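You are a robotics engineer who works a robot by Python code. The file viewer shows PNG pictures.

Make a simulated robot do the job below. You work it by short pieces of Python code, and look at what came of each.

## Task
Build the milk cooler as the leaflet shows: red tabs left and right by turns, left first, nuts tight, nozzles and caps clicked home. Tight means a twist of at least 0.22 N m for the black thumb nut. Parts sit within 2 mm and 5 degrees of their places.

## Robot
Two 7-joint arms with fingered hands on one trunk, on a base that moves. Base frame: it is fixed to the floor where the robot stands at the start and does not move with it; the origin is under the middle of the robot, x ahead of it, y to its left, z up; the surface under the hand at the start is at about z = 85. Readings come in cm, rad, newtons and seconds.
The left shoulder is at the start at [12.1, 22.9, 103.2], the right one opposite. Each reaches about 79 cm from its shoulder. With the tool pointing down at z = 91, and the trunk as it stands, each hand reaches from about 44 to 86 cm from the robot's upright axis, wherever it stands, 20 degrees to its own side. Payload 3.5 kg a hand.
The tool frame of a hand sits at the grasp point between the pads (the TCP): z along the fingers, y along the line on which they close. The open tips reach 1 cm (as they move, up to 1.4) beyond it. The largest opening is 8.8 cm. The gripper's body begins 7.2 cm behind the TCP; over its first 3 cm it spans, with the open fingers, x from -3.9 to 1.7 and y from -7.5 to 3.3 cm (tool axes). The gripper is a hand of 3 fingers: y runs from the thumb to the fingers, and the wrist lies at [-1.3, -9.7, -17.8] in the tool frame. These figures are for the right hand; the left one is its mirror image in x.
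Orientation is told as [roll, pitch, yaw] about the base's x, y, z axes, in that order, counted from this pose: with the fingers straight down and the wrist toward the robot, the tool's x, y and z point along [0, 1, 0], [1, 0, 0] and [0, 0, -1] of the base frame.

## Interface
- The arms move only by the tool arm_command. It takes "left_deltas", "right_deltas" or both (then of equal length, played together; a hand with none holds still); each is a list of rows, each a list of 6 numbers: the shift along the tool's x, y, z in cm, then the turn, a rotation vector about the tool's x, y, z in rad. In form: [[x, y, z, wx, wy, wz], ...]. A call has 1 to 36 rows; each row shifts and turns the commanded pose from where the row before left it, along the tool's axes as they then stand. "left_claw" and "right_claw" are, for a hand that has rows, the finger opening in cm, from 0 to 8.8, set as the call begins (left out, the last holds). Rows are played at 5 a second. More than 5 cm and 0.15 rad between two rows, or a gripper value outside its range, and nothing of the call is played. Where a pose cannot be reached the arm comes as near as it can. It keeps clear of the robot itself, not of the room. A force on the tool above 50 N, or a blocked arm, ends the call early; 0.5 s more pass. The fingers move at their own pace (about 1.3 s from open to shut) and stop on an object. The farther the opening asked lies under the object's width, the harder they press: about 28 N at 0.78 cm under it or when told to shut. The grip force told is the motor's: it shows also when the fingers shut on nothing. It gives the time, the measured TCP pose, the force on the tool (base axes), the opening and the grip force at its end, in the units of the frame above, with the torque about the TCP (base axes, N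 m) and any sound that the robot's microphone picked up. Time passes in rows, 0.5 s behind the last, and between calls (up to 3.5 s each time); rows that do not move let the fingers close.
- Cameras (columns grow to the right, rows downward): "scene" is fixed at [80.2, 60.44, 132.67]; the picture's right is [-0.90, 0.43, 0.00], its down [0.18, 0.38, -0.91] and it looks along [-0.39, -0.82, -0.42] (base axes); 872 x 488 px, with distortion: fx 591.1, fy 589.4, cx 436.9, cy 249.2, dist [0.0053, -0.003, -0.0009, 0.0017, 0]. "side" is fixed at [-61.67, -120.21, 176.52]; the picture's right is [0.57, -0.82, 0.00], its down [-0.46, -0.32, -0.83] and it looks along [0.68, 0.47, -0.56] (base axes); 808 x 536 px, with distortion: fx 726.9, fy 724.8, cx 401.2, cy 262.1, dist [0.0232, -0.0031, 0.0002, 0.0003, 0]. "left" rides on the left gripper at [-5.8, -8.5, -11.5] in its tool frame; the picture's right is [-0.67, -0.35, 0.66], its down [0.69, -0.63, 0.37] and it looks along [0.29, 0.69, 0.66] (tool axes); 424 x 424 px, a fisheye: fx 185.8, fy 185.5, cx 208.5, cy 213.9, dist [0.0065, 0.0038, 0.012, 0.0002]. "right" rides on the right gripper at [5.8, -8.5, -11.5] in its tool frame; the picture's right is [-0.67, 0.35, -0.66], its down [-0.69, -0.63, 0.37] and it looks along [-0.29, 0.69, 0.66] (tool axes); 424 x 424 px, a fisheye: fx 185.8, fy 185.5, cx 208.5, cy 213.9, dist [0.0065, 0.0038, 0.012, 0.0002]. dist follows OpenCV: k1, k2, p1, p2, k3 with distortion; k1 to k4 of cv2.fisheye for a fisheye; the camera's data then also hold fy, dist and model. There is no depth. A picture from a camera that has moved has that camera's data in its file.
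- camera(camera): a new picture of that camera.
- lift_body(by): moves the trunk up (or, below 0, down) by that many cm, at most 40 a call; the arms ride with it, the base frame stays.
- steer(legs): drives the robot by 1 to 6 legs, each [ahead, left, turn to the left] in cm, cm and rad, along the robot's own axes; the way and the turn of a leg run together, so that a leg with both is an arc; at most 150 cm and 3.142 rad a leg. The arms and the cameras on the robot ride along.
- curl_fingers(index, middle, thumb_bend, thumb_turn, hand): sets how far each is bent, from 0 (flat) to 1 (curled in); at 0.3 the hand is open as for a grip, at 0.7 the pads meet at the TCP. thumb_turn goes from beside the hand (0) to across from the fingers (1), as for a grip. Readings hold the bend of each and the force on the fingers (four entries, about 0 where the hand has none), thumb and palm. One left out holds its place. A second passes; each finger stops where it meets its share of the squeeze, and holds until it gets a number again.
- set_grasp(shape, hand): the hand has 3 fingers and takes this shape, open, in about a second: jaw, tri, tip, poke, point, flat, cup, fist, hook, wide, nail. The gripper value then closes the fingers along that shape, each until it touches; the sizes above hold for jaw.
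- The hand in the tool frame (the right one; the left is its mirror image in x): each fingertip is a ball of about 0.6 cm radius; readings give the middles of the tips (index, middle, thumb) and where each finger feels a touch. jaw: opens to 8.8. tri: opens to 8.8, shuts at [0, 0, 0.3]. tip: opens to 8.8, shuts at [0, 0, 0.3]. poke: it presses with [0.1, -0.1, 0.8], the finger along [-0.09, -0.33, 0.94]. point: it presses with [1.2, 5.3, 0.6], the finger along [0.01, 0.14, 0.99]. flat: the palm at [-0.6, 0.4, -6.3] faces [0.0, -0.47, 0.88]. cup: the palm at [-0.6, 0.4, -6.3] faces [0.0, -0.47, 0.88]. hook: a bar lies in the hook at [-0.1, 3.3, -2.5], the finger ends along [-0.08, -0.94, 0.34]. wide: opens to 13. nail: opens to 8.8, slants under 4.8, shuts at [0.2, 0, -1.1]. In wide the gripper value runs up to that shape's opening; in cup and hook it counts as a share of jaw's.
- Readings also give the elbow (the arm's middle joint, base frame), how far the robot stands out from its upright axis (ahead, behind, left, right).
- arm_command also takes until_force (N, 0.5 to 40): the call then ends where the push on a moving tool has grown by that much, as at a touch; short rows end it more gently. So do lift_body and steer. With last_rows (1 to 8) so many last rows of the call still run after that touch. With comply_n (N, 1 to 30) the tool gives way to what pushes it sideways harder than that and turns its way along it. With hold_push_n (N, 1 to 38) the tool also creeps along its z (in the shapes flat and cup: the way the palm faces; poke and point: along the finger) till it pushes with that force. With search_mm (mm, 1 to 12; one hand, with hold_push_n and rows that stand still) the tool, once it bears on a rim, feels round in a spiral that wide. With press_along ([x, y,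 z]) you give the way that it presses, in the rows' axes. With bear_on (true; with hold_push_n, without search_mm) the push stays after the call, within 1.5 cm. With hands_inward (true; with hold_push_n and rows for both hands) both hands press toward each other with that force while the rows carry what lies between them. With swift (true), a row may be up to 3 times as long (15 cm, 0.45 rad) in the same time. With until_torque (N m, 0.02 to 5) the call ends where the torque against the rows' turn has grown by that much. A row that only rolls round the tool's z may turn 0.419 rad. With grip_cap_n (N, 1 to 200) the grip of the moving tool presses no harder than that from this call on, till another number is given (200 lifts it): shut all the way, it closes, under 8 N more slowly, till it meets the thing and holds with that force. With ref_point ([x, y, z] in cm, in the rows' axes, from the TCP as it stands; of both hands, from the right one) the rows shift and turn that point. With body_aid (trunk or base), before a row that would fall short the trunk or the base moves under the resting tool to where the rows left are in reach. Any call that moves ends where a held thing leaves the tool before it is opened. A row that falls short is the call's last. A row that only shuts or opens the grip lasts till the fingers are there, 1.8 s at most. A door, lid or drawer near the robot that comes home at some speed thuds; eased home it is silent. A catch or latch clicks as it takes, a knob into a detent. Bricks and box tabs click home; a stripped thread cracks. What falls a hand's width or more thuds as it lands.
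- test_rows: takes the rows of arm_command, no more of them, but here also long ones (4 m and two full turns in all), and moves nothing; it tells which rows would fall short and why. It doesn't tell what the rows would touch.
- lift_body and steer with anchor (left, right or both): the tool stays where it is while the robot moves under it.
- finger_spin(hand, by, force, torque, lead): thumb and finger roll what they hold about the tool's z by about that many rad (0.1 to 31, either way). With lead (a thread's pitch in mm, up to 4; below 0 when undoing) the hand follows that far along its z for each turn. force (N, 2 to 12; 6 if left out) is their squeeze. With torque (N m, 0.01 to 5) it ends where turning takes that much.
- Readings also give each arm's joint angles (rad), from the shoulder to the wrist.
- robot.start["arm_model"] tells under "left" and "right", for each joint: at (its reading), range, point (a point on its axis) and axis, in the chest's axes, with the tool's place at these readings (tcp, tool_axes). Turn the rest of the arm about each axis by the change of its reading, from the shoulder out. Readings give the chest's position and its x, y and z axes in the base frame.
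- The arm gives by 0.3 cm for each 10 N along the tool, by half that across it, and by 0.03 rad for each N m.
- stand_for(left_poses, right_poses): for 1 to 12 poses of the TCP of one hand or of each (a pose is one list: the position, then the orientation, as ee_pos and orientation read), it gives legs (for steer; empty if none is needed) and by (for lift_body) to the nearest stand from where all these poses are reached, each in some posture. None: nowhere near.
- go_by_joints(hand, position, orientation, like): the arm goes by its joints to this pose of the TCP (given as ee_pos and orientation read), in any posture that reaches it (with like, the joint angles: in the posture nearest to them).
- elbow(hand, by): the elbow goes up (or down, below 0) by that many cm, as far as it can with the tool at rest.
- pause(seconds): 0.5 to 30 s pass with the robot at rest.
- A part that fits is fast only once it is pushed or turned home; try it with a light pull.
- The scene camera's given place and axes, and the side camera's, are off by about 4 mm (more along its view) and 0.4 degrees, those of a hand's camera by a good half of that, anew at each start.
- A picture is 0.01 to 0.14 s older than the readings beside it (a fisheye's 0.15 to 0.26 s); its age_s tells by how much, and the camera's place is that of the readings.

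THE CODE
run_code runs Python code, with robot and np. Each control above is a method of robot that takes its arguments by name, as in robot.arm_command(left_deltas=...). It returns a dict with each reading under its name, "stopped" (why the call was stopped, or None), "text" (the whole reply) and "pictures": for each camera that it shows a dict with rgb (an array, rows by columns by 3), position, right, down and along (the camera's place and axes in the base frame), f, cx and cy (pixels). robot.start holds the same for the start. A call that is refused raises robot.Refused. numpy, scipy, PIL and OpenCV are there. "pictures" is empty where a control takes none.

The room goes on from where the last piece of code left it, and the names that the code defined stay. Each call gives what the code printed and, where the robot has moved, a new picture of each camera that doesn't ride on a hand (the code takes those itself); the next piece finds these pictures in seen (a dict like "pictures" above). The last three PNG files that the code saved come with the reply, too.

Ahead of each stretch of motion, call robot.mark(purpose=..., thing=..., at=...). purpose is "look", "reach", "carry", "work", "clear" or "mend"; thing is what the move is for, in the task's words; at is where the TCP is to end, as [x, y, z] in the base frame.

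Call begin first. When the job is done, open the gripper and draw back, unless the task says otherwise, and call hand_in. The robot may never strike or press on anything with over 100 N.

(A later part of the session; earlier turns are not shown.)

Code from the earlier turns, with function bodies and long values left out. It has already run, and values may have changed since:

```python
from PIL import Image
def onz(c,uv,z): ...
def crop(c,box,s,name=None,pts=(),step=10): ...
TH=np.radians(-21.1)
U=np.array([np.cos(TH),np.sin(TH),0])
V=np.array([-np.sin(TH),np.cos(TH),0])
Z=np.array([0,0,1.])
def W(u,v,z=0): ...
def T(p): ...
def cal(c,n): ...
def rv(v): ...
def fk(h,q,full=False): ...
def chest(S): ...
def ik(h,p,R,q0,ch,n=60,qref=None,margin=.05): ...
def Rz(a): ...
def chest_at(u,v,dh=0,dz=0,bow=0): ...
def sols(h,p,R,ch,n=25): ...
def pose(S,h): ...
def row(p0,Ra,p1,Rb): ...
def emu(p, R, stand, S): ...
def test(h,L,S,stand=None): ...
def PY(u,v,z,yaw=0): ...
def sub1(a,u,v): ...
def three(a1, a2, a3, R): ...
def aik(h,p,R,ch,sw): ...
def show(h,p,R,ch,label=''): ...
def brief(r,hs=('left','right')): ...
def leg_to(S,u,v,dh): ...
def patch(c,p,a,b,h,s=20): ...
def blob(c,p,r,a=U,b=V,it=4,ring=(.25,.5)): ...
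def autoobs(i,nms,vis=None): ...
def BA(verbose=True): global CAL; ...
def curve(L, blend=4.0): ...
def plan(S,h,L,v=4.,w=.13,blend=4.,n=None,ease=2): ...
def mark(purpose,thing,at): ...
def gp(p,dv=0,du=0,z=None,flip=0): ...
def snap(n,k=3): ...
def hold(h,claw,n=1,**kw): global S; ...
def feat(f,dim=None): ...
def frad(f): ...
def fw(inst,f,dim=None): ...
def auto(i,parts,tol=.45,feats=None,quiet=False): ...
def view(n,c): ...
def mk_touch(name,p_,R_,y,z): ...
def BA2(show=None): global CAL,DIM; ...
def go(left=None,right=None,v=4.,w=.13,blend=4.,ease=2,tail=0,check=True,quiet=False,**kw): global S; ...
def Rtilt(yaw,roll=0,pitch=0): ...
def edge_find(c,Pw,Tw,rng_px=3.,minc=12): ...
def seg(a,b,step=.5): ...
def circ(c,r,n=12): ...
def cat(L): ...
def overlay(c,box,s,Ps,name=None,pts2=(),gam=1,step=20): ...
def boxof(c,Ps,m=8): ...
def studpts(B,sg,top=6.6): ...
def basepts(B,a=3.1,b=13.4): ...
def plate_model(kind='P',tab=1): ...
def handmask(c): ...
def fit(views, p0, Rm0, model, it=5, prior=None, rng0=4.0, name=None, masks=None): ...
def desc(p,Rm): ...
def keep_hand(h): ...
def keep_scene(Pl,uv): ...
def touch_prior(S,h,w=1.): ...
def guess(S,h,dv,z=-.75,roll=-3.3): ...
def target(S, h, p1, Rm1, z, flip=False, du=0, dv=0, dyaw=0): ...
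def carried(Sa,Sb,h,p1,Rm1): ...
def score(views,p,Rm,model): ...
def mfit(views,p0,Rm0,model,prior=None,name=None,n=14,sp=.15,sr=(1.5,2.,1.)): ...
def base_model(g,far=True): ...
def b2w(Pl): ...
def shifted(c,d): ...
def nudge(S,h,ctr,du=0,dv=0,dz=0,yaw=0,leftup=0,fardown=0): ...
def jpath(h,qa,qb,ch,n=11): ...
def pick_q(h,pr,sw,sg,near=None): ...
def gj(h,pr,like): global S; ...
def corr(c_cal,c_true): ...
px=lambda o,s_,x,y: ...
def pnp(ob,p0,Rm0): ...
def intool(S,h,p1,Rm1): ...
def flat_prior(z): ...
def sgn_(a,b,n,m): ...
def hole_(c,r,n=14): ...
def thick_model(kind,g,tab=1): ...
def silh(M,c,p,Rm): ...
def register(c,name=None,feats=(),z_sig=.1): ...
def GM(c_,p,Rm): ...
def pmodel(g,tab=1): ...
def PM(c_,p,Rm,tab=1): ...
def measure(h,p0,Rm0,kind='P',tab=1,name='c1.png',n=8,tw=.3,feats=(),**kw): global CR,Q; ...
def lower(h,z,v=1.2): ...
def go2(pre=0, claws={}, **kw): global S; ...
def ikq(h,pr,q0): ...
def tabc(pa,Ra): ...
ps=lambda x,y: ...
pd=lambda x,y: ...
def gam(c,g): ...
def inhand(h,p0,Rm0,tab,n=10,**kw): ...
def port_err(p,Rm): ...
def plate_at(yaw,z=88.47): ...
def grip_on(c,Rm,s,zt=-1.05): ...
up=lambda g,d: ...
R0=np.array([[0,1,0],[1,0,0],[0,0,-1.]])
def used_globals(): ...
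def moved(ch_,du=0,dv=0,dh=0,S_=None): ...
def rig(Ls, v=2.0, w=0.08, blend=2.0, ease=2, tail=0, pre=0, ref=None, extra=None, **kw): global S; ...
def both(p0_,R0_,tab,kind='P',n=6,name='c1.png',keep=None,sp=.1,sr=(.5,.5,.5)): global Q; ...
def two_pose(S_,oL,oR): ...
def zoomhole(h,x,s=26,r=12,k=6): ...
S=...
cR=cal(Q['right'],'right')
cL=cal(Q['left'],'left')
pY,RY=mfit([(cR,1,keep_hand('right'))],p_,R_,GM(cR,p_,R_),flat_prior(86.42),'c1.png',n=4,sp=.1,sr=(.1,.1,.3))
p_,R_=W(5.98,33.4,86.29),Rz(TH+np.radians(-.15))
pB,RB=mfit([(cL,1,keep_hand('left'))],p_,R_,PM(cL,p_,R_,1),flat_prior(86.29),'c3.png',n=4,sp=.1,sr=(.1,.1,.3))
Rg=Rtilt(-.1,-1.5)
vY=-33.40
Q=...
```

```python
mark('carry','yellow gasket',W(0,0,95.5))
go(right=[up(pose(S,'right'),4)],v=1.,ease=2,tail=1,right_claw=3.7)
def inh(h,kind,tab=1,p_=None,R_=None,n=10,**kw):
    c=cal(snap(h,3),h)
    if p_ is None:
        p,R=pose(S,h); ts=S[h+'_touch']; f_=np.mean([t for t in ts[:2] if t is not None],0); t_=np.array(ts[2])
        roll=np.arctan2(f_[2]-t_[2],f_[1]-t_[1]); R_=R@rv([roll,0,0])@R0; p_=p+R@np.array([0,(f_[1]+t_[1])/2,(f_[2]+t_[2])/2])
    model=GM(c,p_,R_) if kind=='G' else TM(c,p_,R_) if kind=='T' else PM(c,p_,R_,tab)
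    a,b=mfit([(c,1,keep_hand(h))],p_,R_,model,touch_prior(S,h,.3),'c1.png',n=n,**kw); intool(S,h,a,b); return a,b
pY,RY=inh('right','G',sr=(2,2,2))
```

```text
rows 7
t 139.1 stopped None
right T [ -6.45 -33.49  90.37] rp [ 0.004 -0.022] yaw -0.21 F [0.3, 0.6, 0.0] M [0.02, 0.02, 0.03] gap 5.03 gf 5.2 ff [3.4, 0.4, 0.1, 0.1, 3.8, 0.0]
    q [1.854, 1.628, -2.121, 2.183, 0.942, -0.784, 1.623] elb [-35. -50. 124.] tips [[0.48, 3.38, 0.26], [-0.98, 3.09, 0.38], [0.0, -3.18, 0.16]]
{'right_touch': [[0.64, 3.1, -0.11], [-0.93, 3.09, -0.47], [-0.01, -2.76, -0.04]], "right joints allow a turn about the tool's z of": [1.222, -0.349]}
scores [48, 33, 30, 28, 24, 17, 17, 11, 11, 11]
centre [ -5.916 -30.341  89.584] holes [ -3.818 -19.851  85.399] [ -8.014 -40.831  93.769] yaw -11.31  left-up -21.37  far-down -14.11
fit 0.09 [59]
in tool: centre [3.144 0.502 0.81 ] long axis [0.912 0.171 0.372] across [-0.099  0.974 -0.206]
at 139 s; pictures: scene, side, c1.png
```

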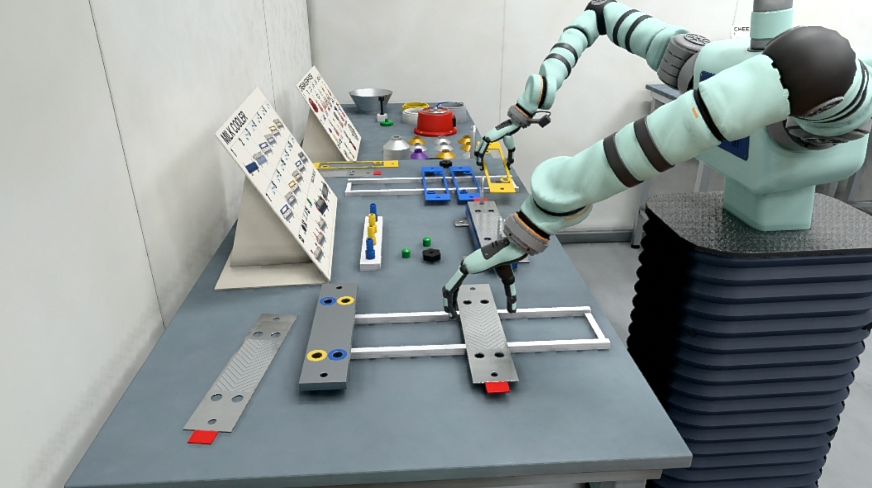

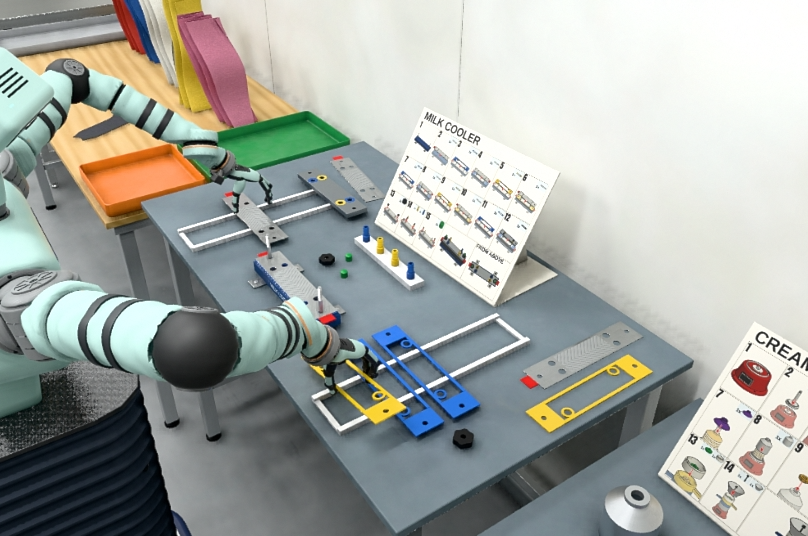

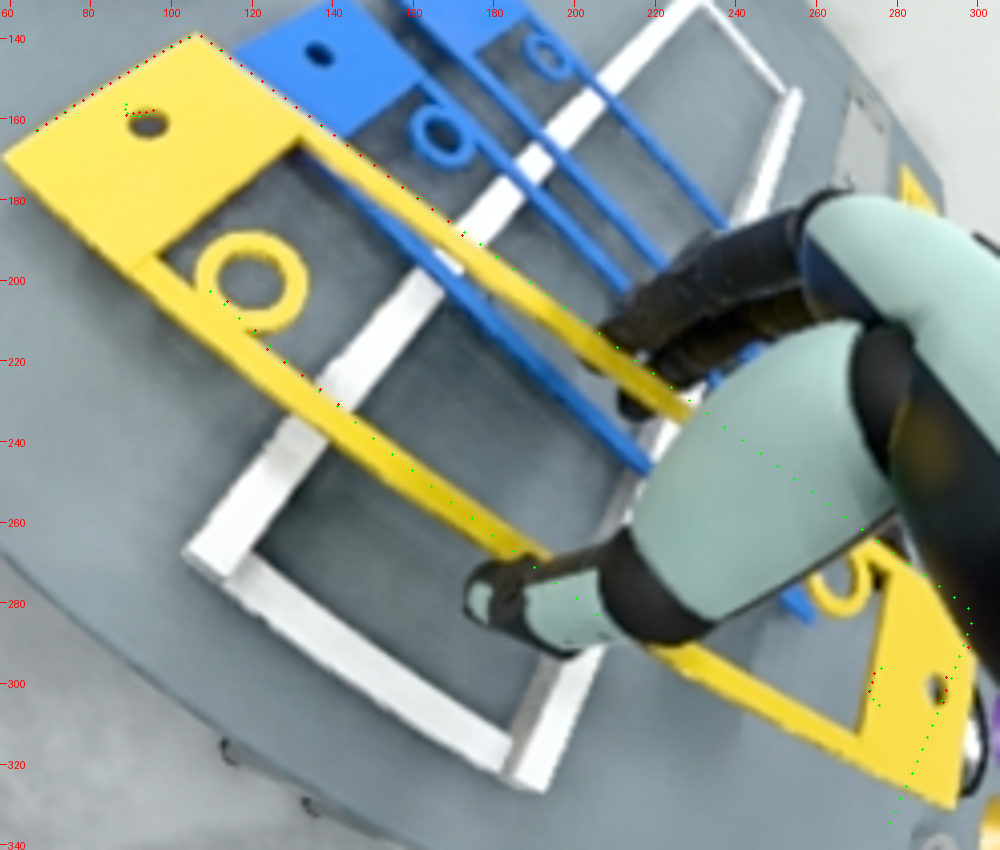

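```python
p,R=pose(S,'right'); best=None
p_=p+R@np.array([.28,.15,-.1]); R_=R@rv([0,np.radians(-13),0])@R0
pY,RY=inh('right','G',p_=p_,R_=R_,n=24,sr=(3,2,2))
```

```text
scores [70, 70, 70, 70, 70, 51, 51, 47, 47, 47, 47, 47, 47, 41, 35, 32, 32, 32, 32, 32, 32, 31, 29, 29]
centre [ -6.348 -33.151  90.952] holes [ -6.324 -21.879  88.737] [ -6.372 -44.422  93.166] yaw -0.12  left-up -11.11  far-down -2.05
fit 0.07 [77]
in tool: centre [ 0.338  0.111 -0.578] long axis [ 0.98  -0.006  0.197] across [ 0.009  1.    -0.013]
at 139 s; pictures: c1.png
```

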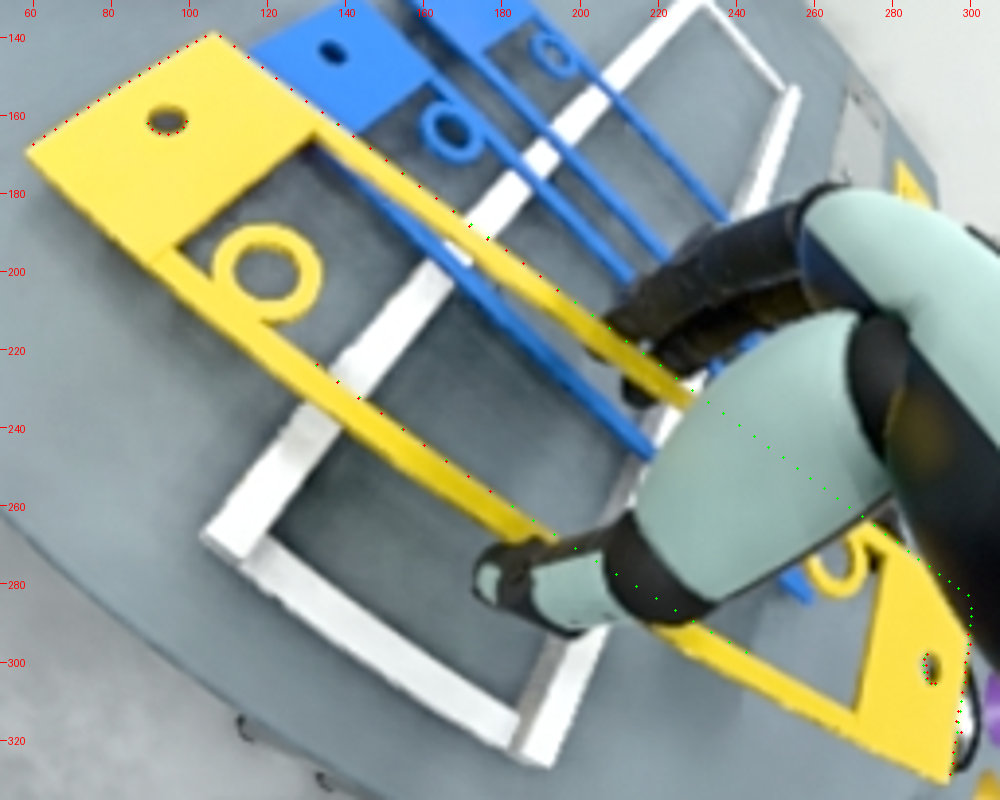

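```python
mark('mend','yellow gasket',W(-6.3,-33.1,86.0))
p,R=pose(S,'right')
go(right=[(p+(86.25-p[2])*Z+.1*U,R)],v=1.3,ease=1)
hold('right',5.9,1)
c=cal(snap('right',3),'right'); p_,R_=W(-6.3,-33.2,86.42),Rz(TH)
pY,RY=mfit([(c,1,keep_hand('right'))],p_,R_,GM(c,p_,R_),flat_prior(86.42),'c1.png',n=6,sp=.15,sr=(.1,.1,1)); intool(S,'right',pY,RY)
```

```text
rows 5
t 140.6 stopped None
right T [ -6.33 -33.42  86.08] rp [ 0.005 -0.023] yaw -0.27 F [-1.2, -0.5, 0.5] M [-0.05, -0.04, -0.03] gap 4.83 gf 4.7 ff [3.1, 1.2, 0.1, 0.0, 3.9, 0.0]
    q [1.696, 1.553, -2.08, 2.135, 0.747, -0.752, 1.773] elb [-33. -50. 122.] tips [[0.5, 3.21, 0.29], [-1.0, 2.93, 0.34], [-0.01, -3.03, 0.35]]
{'right_touch': [[0.53, 3.18, -0.63], [-0.99, 4.37, -0.16], [0.11, -2.67, -0.09]], "right joints allow a turn about the tool's z of": [1.047, -0.524]}
t 141.7 stopped None
right T [ -6.32 -33.45  86.05] rp [ 0.004 -0.022] yaw -0.33 F [-0.9, -0.1, -0.1] M [0.0, -0.03, -0.01] gap 5.82 gf 0.1 ff [0.0, 0.4, 0.0, 0.1, 0.0, 0.1]
    q [1.698, 1.555, -2.082, 2.135, 0.749, -0.752, 1.772] elb [-33. -50. 122.] tips [[0.43, 3.7, 0.33], [-0.99, 3.4, 0.28], [-0.04, -3.49, 0.34]]
{'left_mean force': [-0.18, -0.2, 0.26], 'right_mean force': [-0.32, 0.4, 0.6], 'right_touch': [None, [-1.01, 4.82, -0.35], None], "right joints allow a turn about the tool's z of": [1.047, -0.524]}
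scores [80, 52, 52, 51, 47, 44]
centre [ -6.015 -33.273  86.635] holes [ -6.041 -21.786  86.64 ] [ -5.99 -44.76  86.63] yaw 0.13  left-up 0.03  far-down -3.29
fit 0.07 [82]
in tool: centre [ 0.18   0.319 -0.577] long axis [ 1.    -0.008  0.003] across [ 0.008  0.999 -0.035]
at 142 s; pictures: scene, side, c1.png
```

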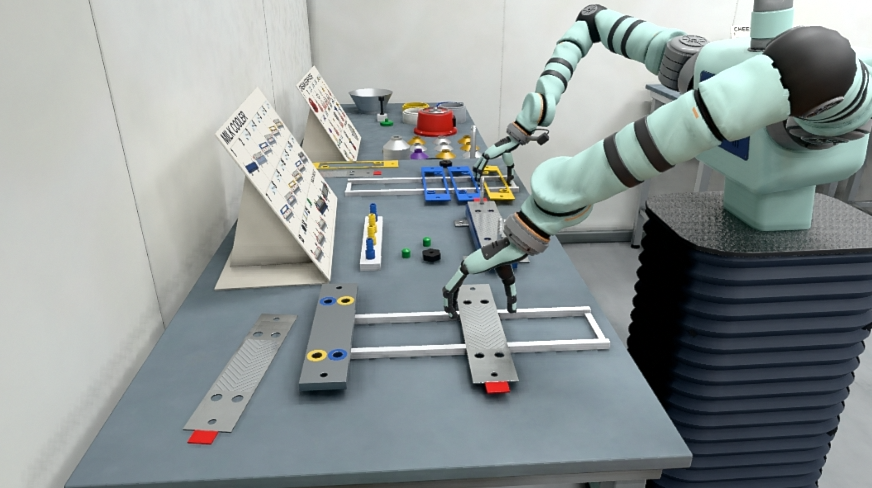

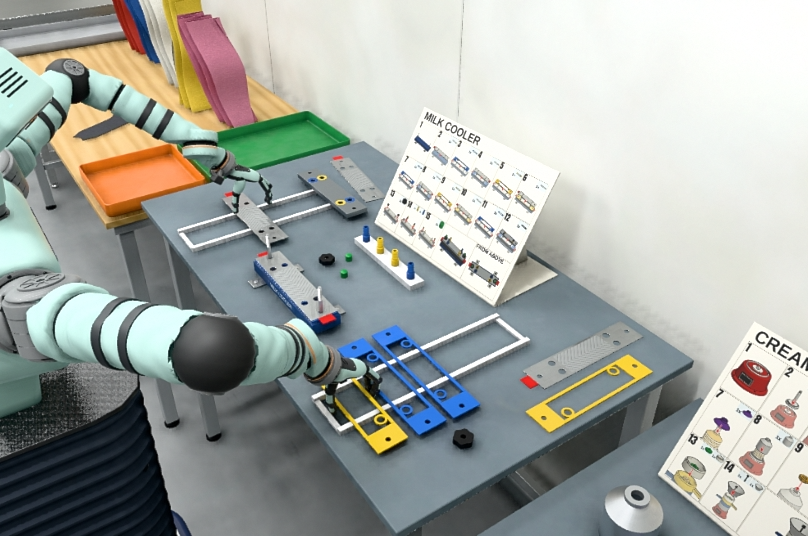

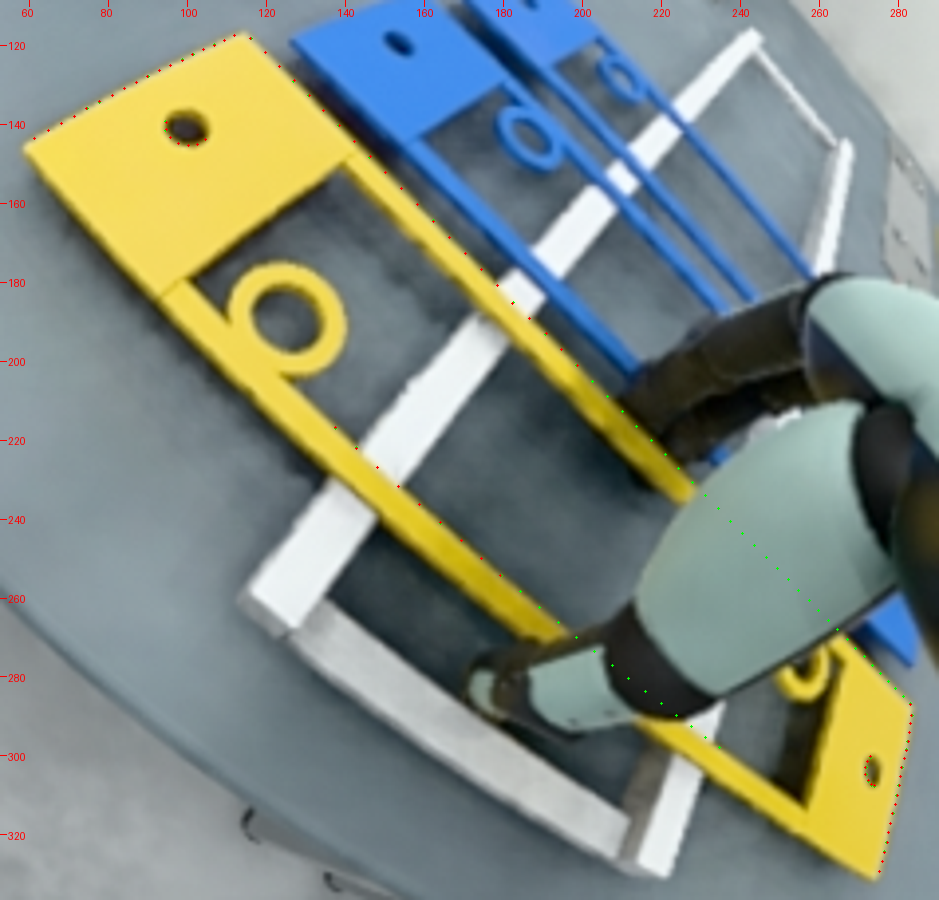

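```python
p,R=pose(S,'right')
go(right=[(p+.33*V-.08*U,R)],v=.4,ease=0)
hold('right',4.2,3,grip_cap_n=5)
mark('carry','yellow gasket',W(0,0,95.5))
go(right=[up(pose(S,'right'),4)],v=1.,ease=2,tail=1,right_claw=3.7)
pY,RY=inh('right','G',n=16,sr=(4,2,2))
```

```text
rows 1
t 142.2 stopped None
right T [ -6.39 -33.2   86.14] rp [ 0.004 -0.022] yaw -0.33 F [-0.4, -0.2, 0.1] M [0.03, 0.0, -0.01] gap 5.84 gf 0.0 ff [0.0, 0.1, 0.0, 0.1, 0.2, 0.1]
    q [1.698, 1.552, -2.079, 2.142, 0.75, -0.764, 1.782] elb [-33. -50. 122.] tips [[0.54, 3.58, 0.28], [-0.99, 3.52, 0.31], [-0.04, -3.49, 0.34]]
{"right joints allow a turn about the tool's z of": [1.047, -0.524]}
t 143.6 stopped None
right T [ -6.41 -33.2   86.13] rp [ 0.004 -0.022] yaw -0.33 F [-0.5, 0.0, 0.3] M [0.0, 0.0, 0.01] gap 4.8 gf 4.8 ff [3.5, 0.1, 0.0, 0.1, 3.7, 0.1]
    q [1.698, 1.552, -2.079, 2.142, 0.75, -0.764, 1.782] elb [-33. -50. 122.] tips [[0.51, 2.96, 0.34], [-1.0, 2.77, 0.28], [0.01, -3.13, 0.26]]
{'left_mean force': [-0.18, -0.03, -0.14], 'right_mean force': [-0.01, -0.02, 0.19], 'right_touch': [[0.56, 3.06, -0.84], None, [0.01, -2.71, -0.22]], "right joints allow a turn about the tool's z of": [1.047, -0.524]}
rows 7
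t 145.5 stopped None
right T [ -6.22 -33.12  90.28] rp [ 0.004 -0.022] yaw -0.33 F [0.8, 0.0, 0.2] M [0.02, -0.01, -0.04] gap 4.54 gf 5.4 ff [4.2, 0.2, 0.1, 0.0, 4.4, 0.1]
    q [1.819, 1.623, -2.08, 2.185, 0.942, -0.798, 1.632] elb [-35. -50. 123.] tips [[0.51, 2.96, 0.34], [-0.87, 2.68, 0.29], [0.12, -2.99, 0.28]]
{'right_touch': [[0.61, 2.95, -0.83], None, [0.15, -2.62, -0.35]], "right joints allow a turn about the tool's z of": [1.222, -0.349]}
scores [77, 77, 77, 77, 77, 77, 77, 77, 77, 77, 50, 48, 43, 40, 37, 25]
centre [ -6.31  -33.062  91.075] holes [ -6.61  -21.584  90.719] [ -6.009 -44.539  91.432] yaw 1.50  left-up -1.78  far-down -6.21
fit 0.08 [80]
in tool: centre [ 0.062 -0.069 -0.797] long axis [ 0.999 -0.033  0.034] across [ 0.035  0.996 -0.086]
at 145 s; pictures: scene, side, c1.png
```

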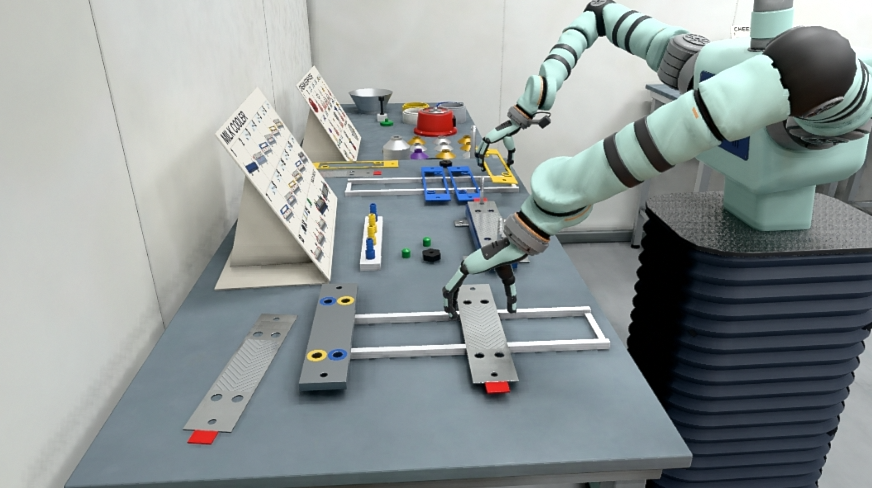

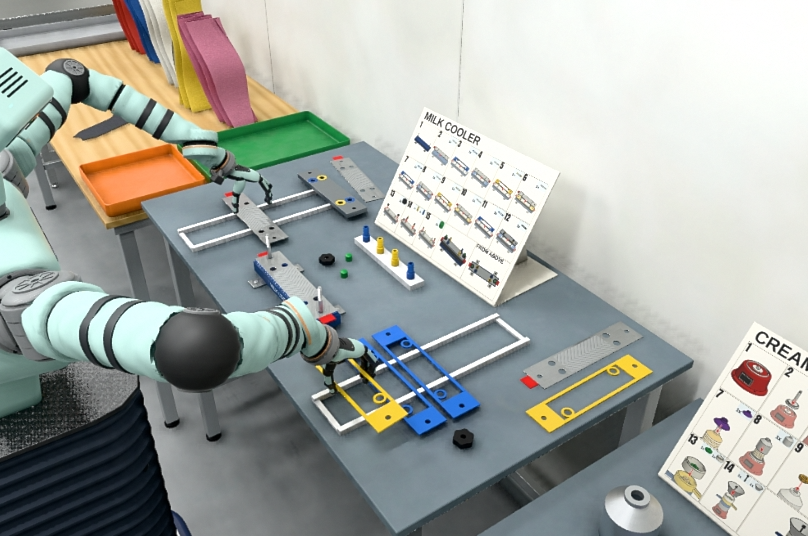

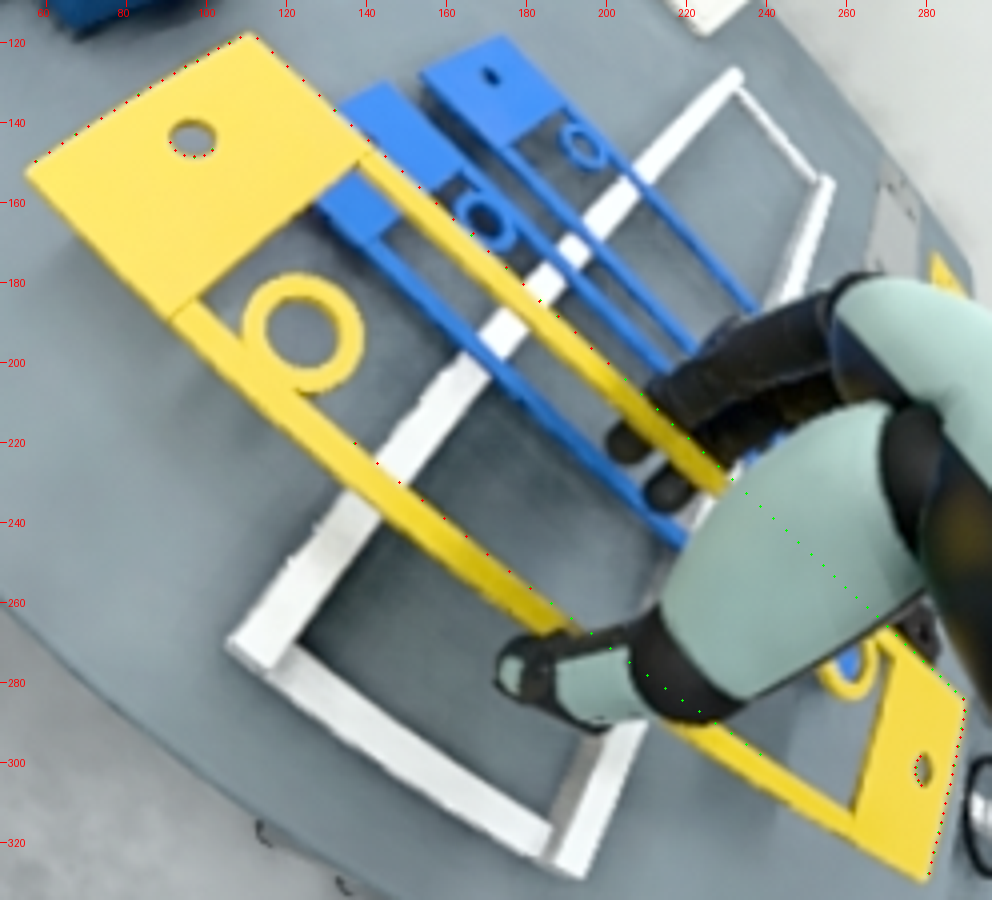

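```python
Sa=S; tg=target(S,'right',pY,RY,95.7); print(T(tg[0]))
p,R=pose(S,'right')
mark('carry','yellow gasket',tg[0])
go(right=[(p+6.5*Z+2*U+2*V,tg[1]),up(tg,1.5),tg],v=3.,blend=3,tail=2)
FB=[('B','R'),('B','Rn'),('B','Rf')]
pY,RY=measure('right',*carried(Sa,S,'right',pY,RY),kind='G',feats=FB); intool(S,'right',pY,RY)
```

```text
[ 0.045 -0.127 94.899]
rows 15
t 149.5 stopped None
right T [-0.14 -0.12 94.78] rp [0.03  0.084] yaw -1.82 F [-0.8, 0.7, -0.6] M [0.0, -0.01, 0.0] gap 4.53 gf 5.2 ff [4.2, 0.1, 0.1, 0.0, 4.2, 0.0]
    q [2.079, 0.602, -1.913, 1.696, 1.62, -1.138, 2.03] elb [-18. -25. 127.] tips [[0.49, 2.88, 0.28], [-0.94, 2.59, 0.29], [0.12, -2.99, 0.28]]
{'left_mean force': [-0.15, -0.07, 0.27], 'right_mean force': [-0.19, -0.32, -0.35], 'right_touch': [[0.58, 3.06, -0.83], None, [0.11, -2.72, -0.37]], "right joints allow a turn about the tool's z of": [1.396, -2.618]}
camera shift u,v,z 0.053 0.053 -0.054 rot mrad [-0.   0.3 -1.5] 48 3
scores [73, 73, 73, 68, 68, 68, 49, 49]
centre [-0.    -0.059 95.695] holes [-0.072 11.423 96.008] [  0.071 -11.542  95.381] yaw 0.36  left-up 1.57  far-down 0.16
fit 0.07 [81]
hole errors [array([-0.14,  0.03]), array([0.04, 0.03])]
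in tool: centre [ 0.09   0.058 -0.92 ] long axis [ 0.999 -0.04   0.006] across [ 0.04   0.996 -0.08 ]
at 150 s; pictures: scene, side, c1.png
```

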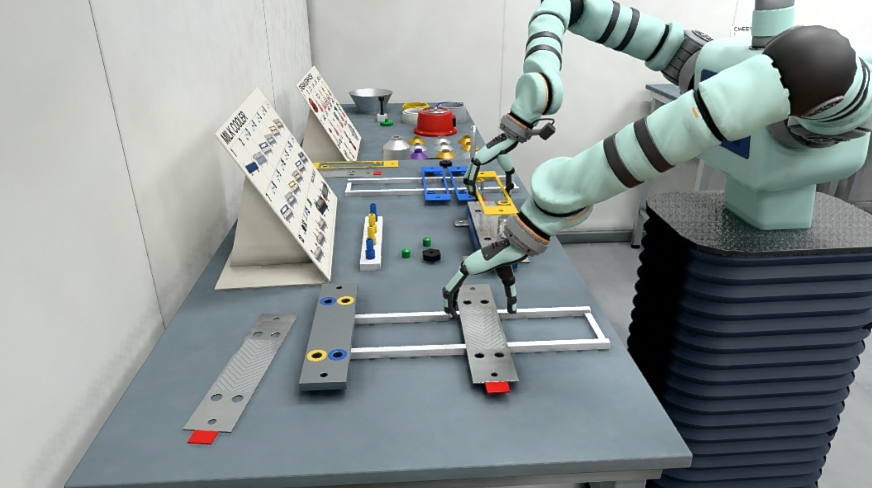

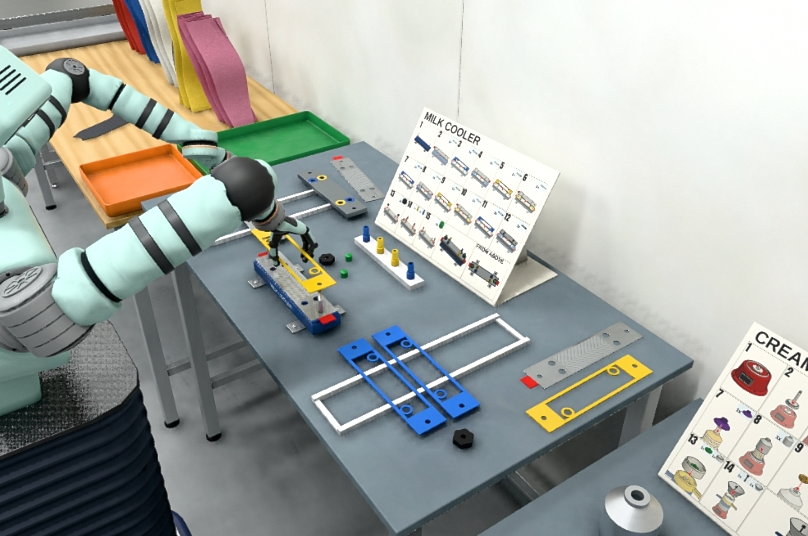

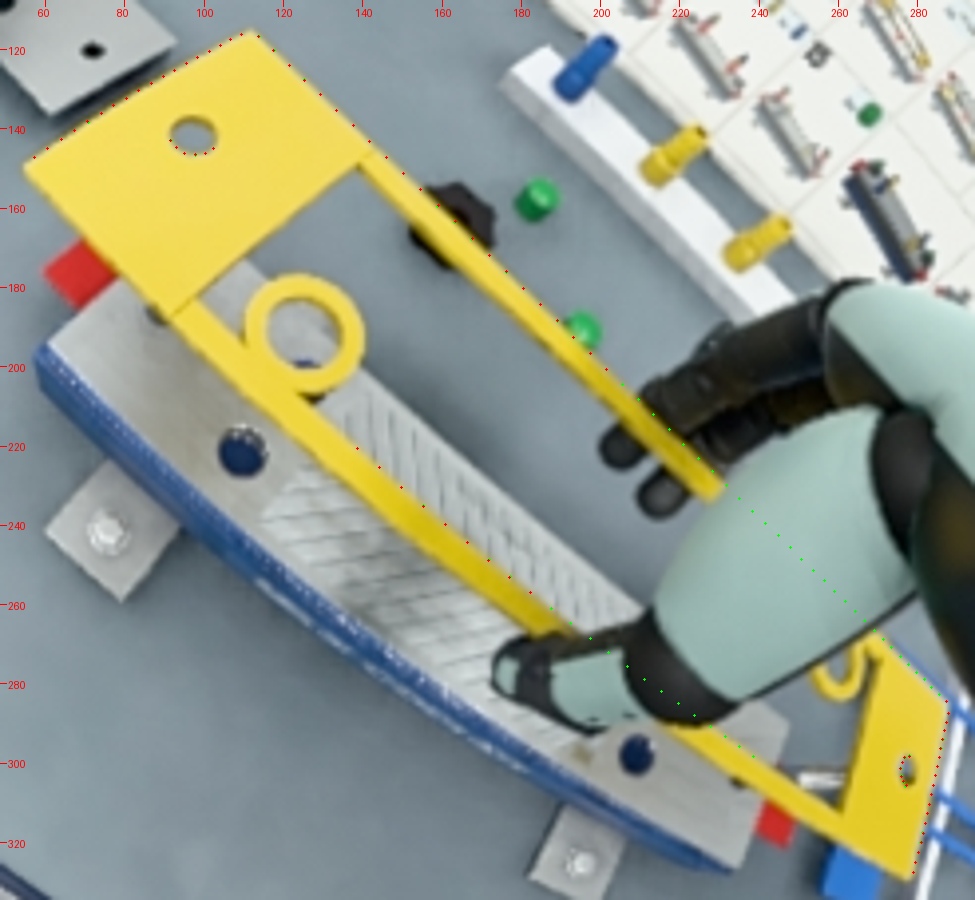

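```python
def seat(h,p1,Rm1,z1,z2,flip=False,du=0,dv=0,v=.45,f=2.5):
    a=target(S,h,p1,Rm1,z1,flip,du,dv); b=(a[0]+(z2-z1)*Z,a[1])
    return go(**{h:[a,b]},v=v,w=.02,blend=.1,ease=1,tail=1,until_force=f)
def look2(h,name='c1.png'):
    c=snap(h,3); bx={'right':((60,110,150,200),(230,250,320,340)),'left':((274,110,364,200),(104,250,194,340))}[h]
    im=Image.new('RGB',(1440,720)); im.paste(crop(c,bx[0],8),(0,0)); im.paste(crop(c,bx[1],8),(720,0)); im.save(name)
Sa=S; seat('right',pY,RY,95.35,93.9); look2('right')
```

```text
rows 6
t 151.1 stopped None
right T [-0.14 -0.26 93.11] rp [0.004 0.079] yaw -2.45 F [0.3, 0.5, -1.0] M [-0.01, 0.01, -0.01] gap 4.48 gf 5.0 ff [4.1, 0.2, 0.0, 0.0, 4.5, 0.0]
    q [2.077, 0.564, -1.951, 1.682, 1.599, -1.131, 2.063] elb [-18. -24. 127.] tips [[0.49, 2.88, 0.28], [-0.94, 2.59, 0.29], [0.12, -2.99, 0.28]]
{'right_touch': [[0.61, 3.0, -0.8], None, [0.11, -2.62, -0.35]], "right joints allow a turn about the tool's z of": [1.396, -2.443]}
at 151 s; pictures: scene, side, c1.png
```

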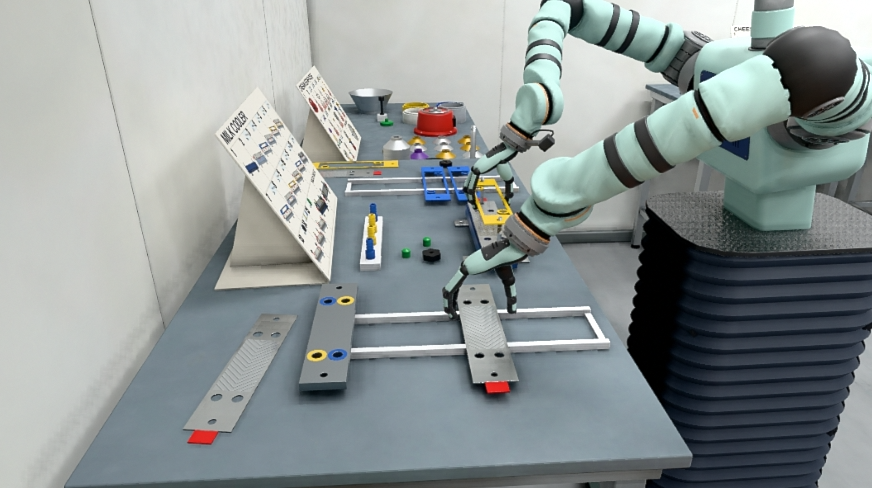

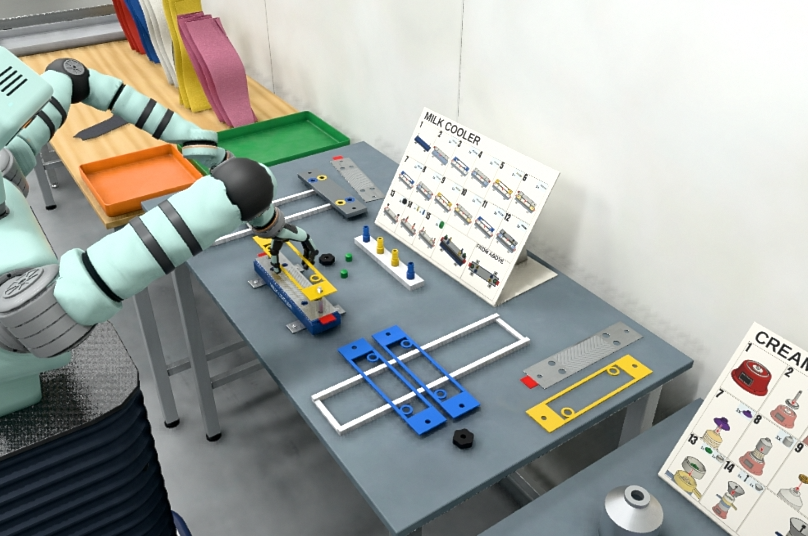

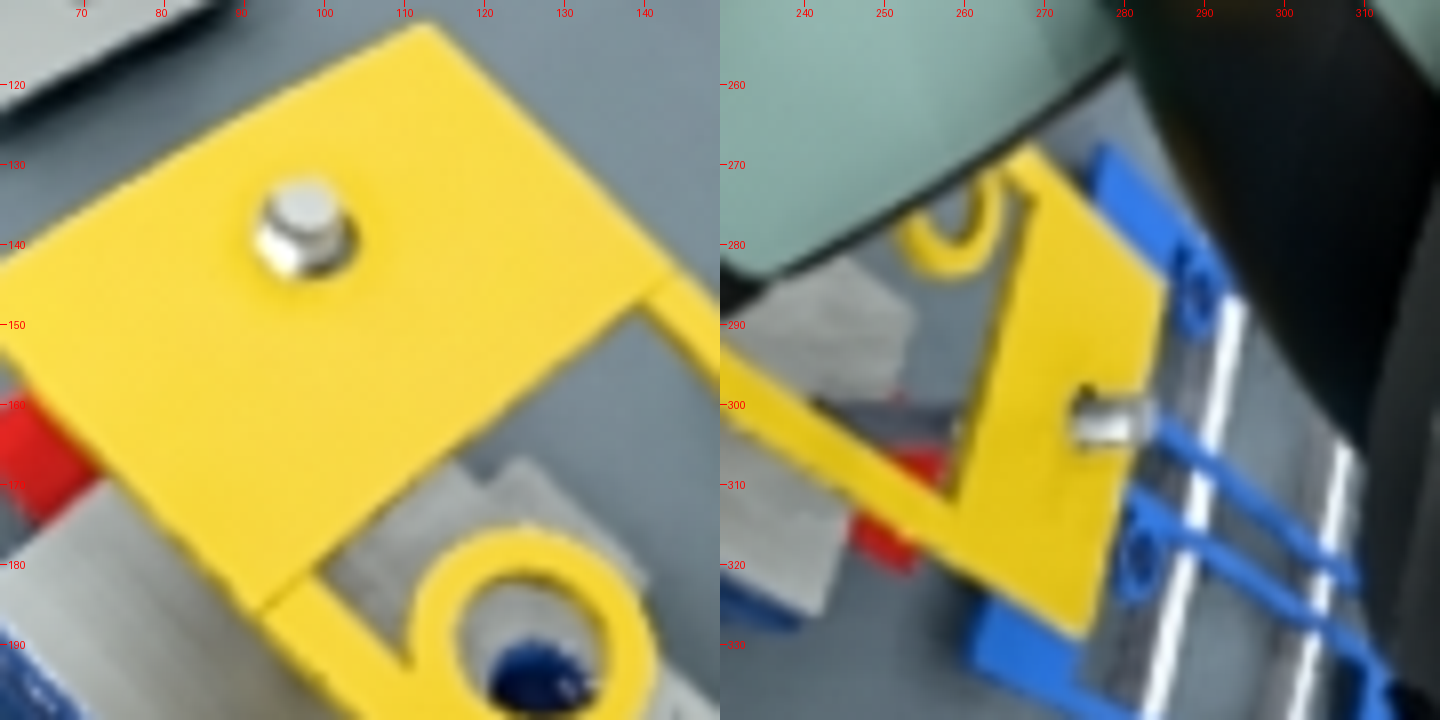

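```python
mark('carry','yellow gasket',W(0,-.1,89.95))
lower('right',89.95)
mark('clear','yellow gasket',W(0,-8,96))
hold('right',6.4,1)
Q={'right':snap('right',2)}; Image.fromarray(Q['right']['rgb']).resize((900,900),Image.BICUBIC).save('c1.png')
```

```text
rows 4
t 152.7 stopped None
right T [-0.14 -0.19 89.88] rp [0.004 0.08 ] yaw -2.51 F [-0.3, -0.9, 1.1] M [-0.02, 0.02, 0.0] gap 4.48 gf 5.2 ff [4.0, 0.7, 0.0, 0.0, 4.4, 0.0]
    q [2.016, 0.524, -1.969, 1.66, 1.518, -1.112, 2.108] elb [-17. -24. 125.] tips [[0.49, 2.88, 0.28], [-0.94, 2.59, 0.29], [0.12, -2.99, 0.28]]
{'right_touch': [[0.58, 2.99, -0.93], [-0.74, 2.67, 0.55], [0.04, -2.75, -0.44]], "right joints allow a turn about the tool's z of": [1.396, -0.698]}
t 154.0 stopped None
right T [-0.13 -0.2  89.84] rp [0.004 0.08 ] yaw -2.51 F [-0.3, -0.1, 0.1] M [0.02, -0.02, -0.03] gap 6.44 gf 0.2 ff [0.0, 0.0, 0.1, 0.0, 0.0, 0.0]
    q [2.014, 0.524, -1.969, 1.658, 1.518, -1.112, 2.108] elb [-17. -24. 125.] tips [[0.54, 3.83, 0.27], [-1.02, 4.04, 0.27], [0.01, -3.88, 0.2]]
{'left_mean force': [0.09, 0.16, -0.09], 'right_mean force': [-0.02, 0.14, 0.39], "right joints allow a turn about the tool's z of": [1.396, -0.698]}
at 154 s; pictures: scene, side, c1.png
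```

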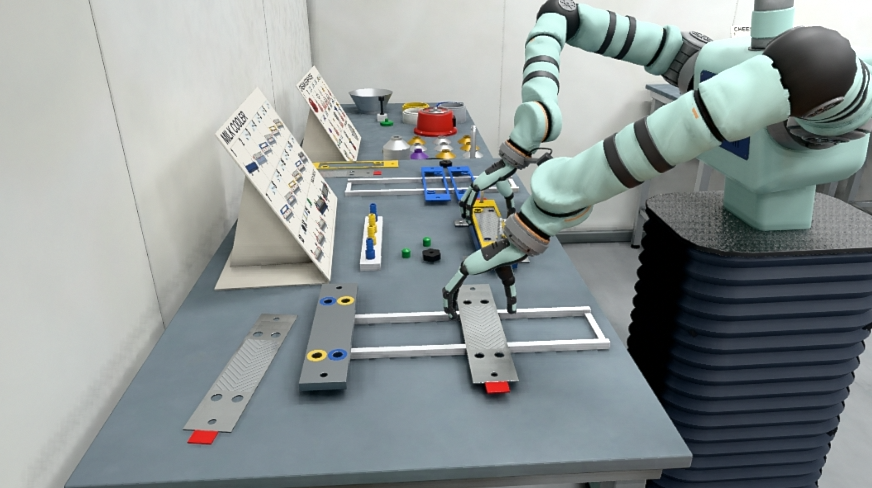

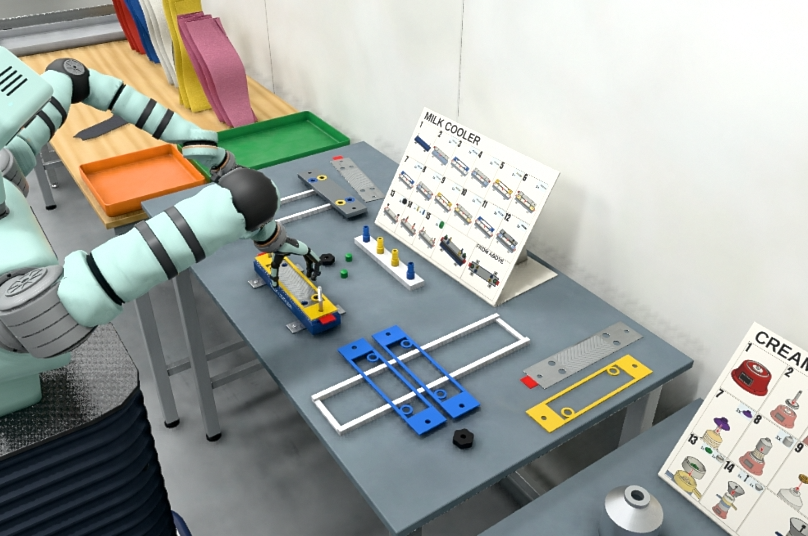

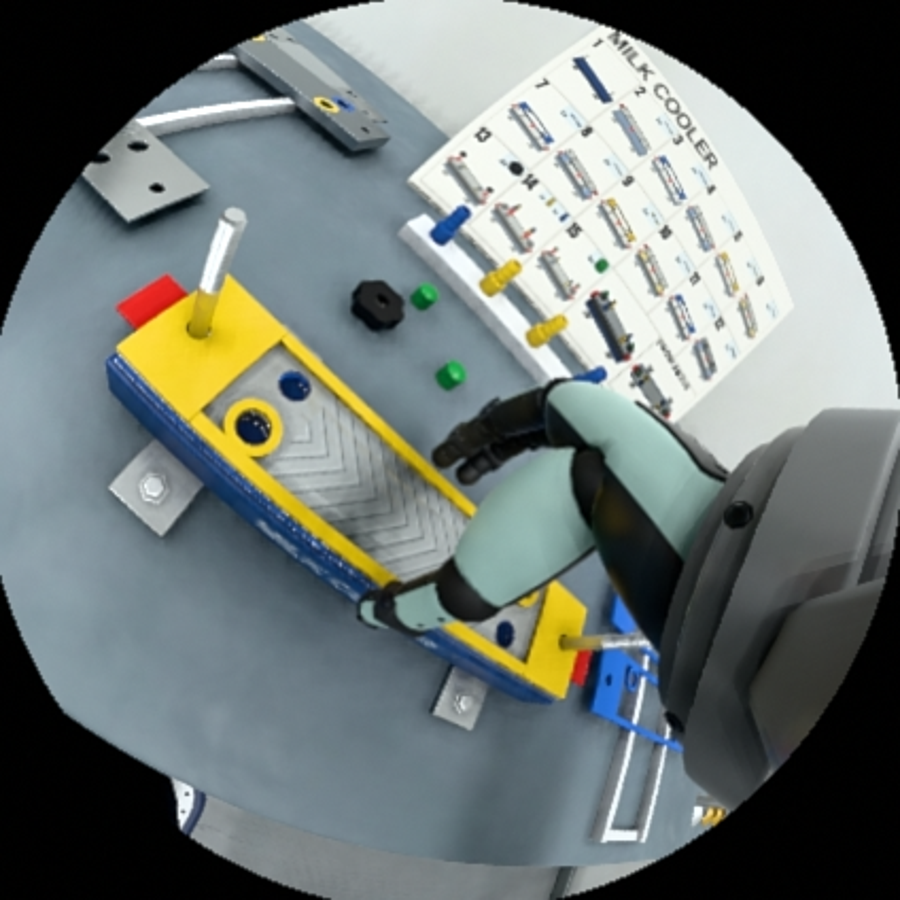

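```python
gG=(W(8.65,-33.6,86.12),Rtilt(-.15,-1.5)); p,R=pose(S,'right'); pl,Rl=pose(S,'left')
gB=(pl-.1*V-.18*U-3.68*Z,Rl)
mark('reach','third plate (tab left)',gB[0])
go(right=[(p+7*Z-1*V,R),PY(4,-16,97.5),up(gG,7),up(gG,3.2)],left=[up(gB,2.5),gB],v=4.,blend=4,tail=1)
hold('left',3.5,2,grip_cap_n=14)
pB,RB=inh('left','P',1,n=8)
```

```text
rows 13
t 157.8 stopped None
left T [ 5.87 33.57 85.9 ] rp [ 0.    -0.002] yaw 0.02 F [0.4, 0.6, -0.3] M [-0.01, -0.04, -0.02] gap 7.28 gf 0.1 ff [0.1, 0.6, 0.0, 0.1, 0.0, 0.1]
    q [1.744, 1.223, -2.108, 1.604, -2.243, 0.511, -2.032] elb [-25.  44. 122.] tips [[-0.45, 4.17, 0.28], [0.88, 4.22, 0.29], [-0.04, -4.15, 0.26]]
right T [  8.54 -33.55  89.26] rp [ 0.001 -0.028] yaw -0.33 F [-0.7, 0.4, 0.1] M [-0.01, 0.0, -0.01] gap 6.38 gf 0.0 ff [0.0, 0.1, 0.1, 0.0, 0.0, 0.0]
    q [1.756, 1.22, -2.026, 1.531, 1.34, -0.559, 1.197] elb [-25. -44. 122.] tips [[0.54, 3.83, 0.27], [-1.0, 3.78, 0.28], [0.01, -3.88, 0.2]]
{'left_touch': [None, [0.85, 4.34, 1.04], None], "left joints allow a turn about the tool's z of": [0.175, -2.269], "right joints allow a turn about the tool's z of": [2.094, 0.0]}
t 158.9 stopped None
left T [ 5.87 33.56 85.88] rp [-0.002 -0.002] yaw 0.02 F [-0.7, 0.3, 0.8] M [0.03, 0.03, 0.03] gap 4.61 gf 14.2 ff [6.7, 0.1, 0.0, 0.0, 9.0, 0.0]
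    q [1.744, 1.223, -2.107, 1.604, -2.243, 0.511, -2.032] elb [-25.  44. 122.] tips [[-0.48, 2.75, 0.28], [0.84, 2.79, 0.25], [-0.03, -2.96, 0.22]]
{'left_mean force': [0.33, -0.02, 0.5], 'left_touch': [[-0.64, 3.05, -0.72], None, [-0.07, -3.05, 0.04]], 'right_mean force': [-0.04, -0.06, -0.07], "left joints allow a turn about the tool's z of": [0.175, -2.269]}
scores [145, 145, 145, 145, 145, 145, 145, 145]
centre [ 5.825 33.317 86.234] holes [ 5.79  44.804 86.237] [ 5.86  21.83  86.231] yaw 0.17  left-up 0.02  far-down 0.14
fit 0.12 [158]
in tool: centre [-0.248 -0.045 -0.354] long axis [ 1.    -0.003 -0.002] across [0.003 1.    0.004]
at 159 s; pictures: scene, side, c1.png
```

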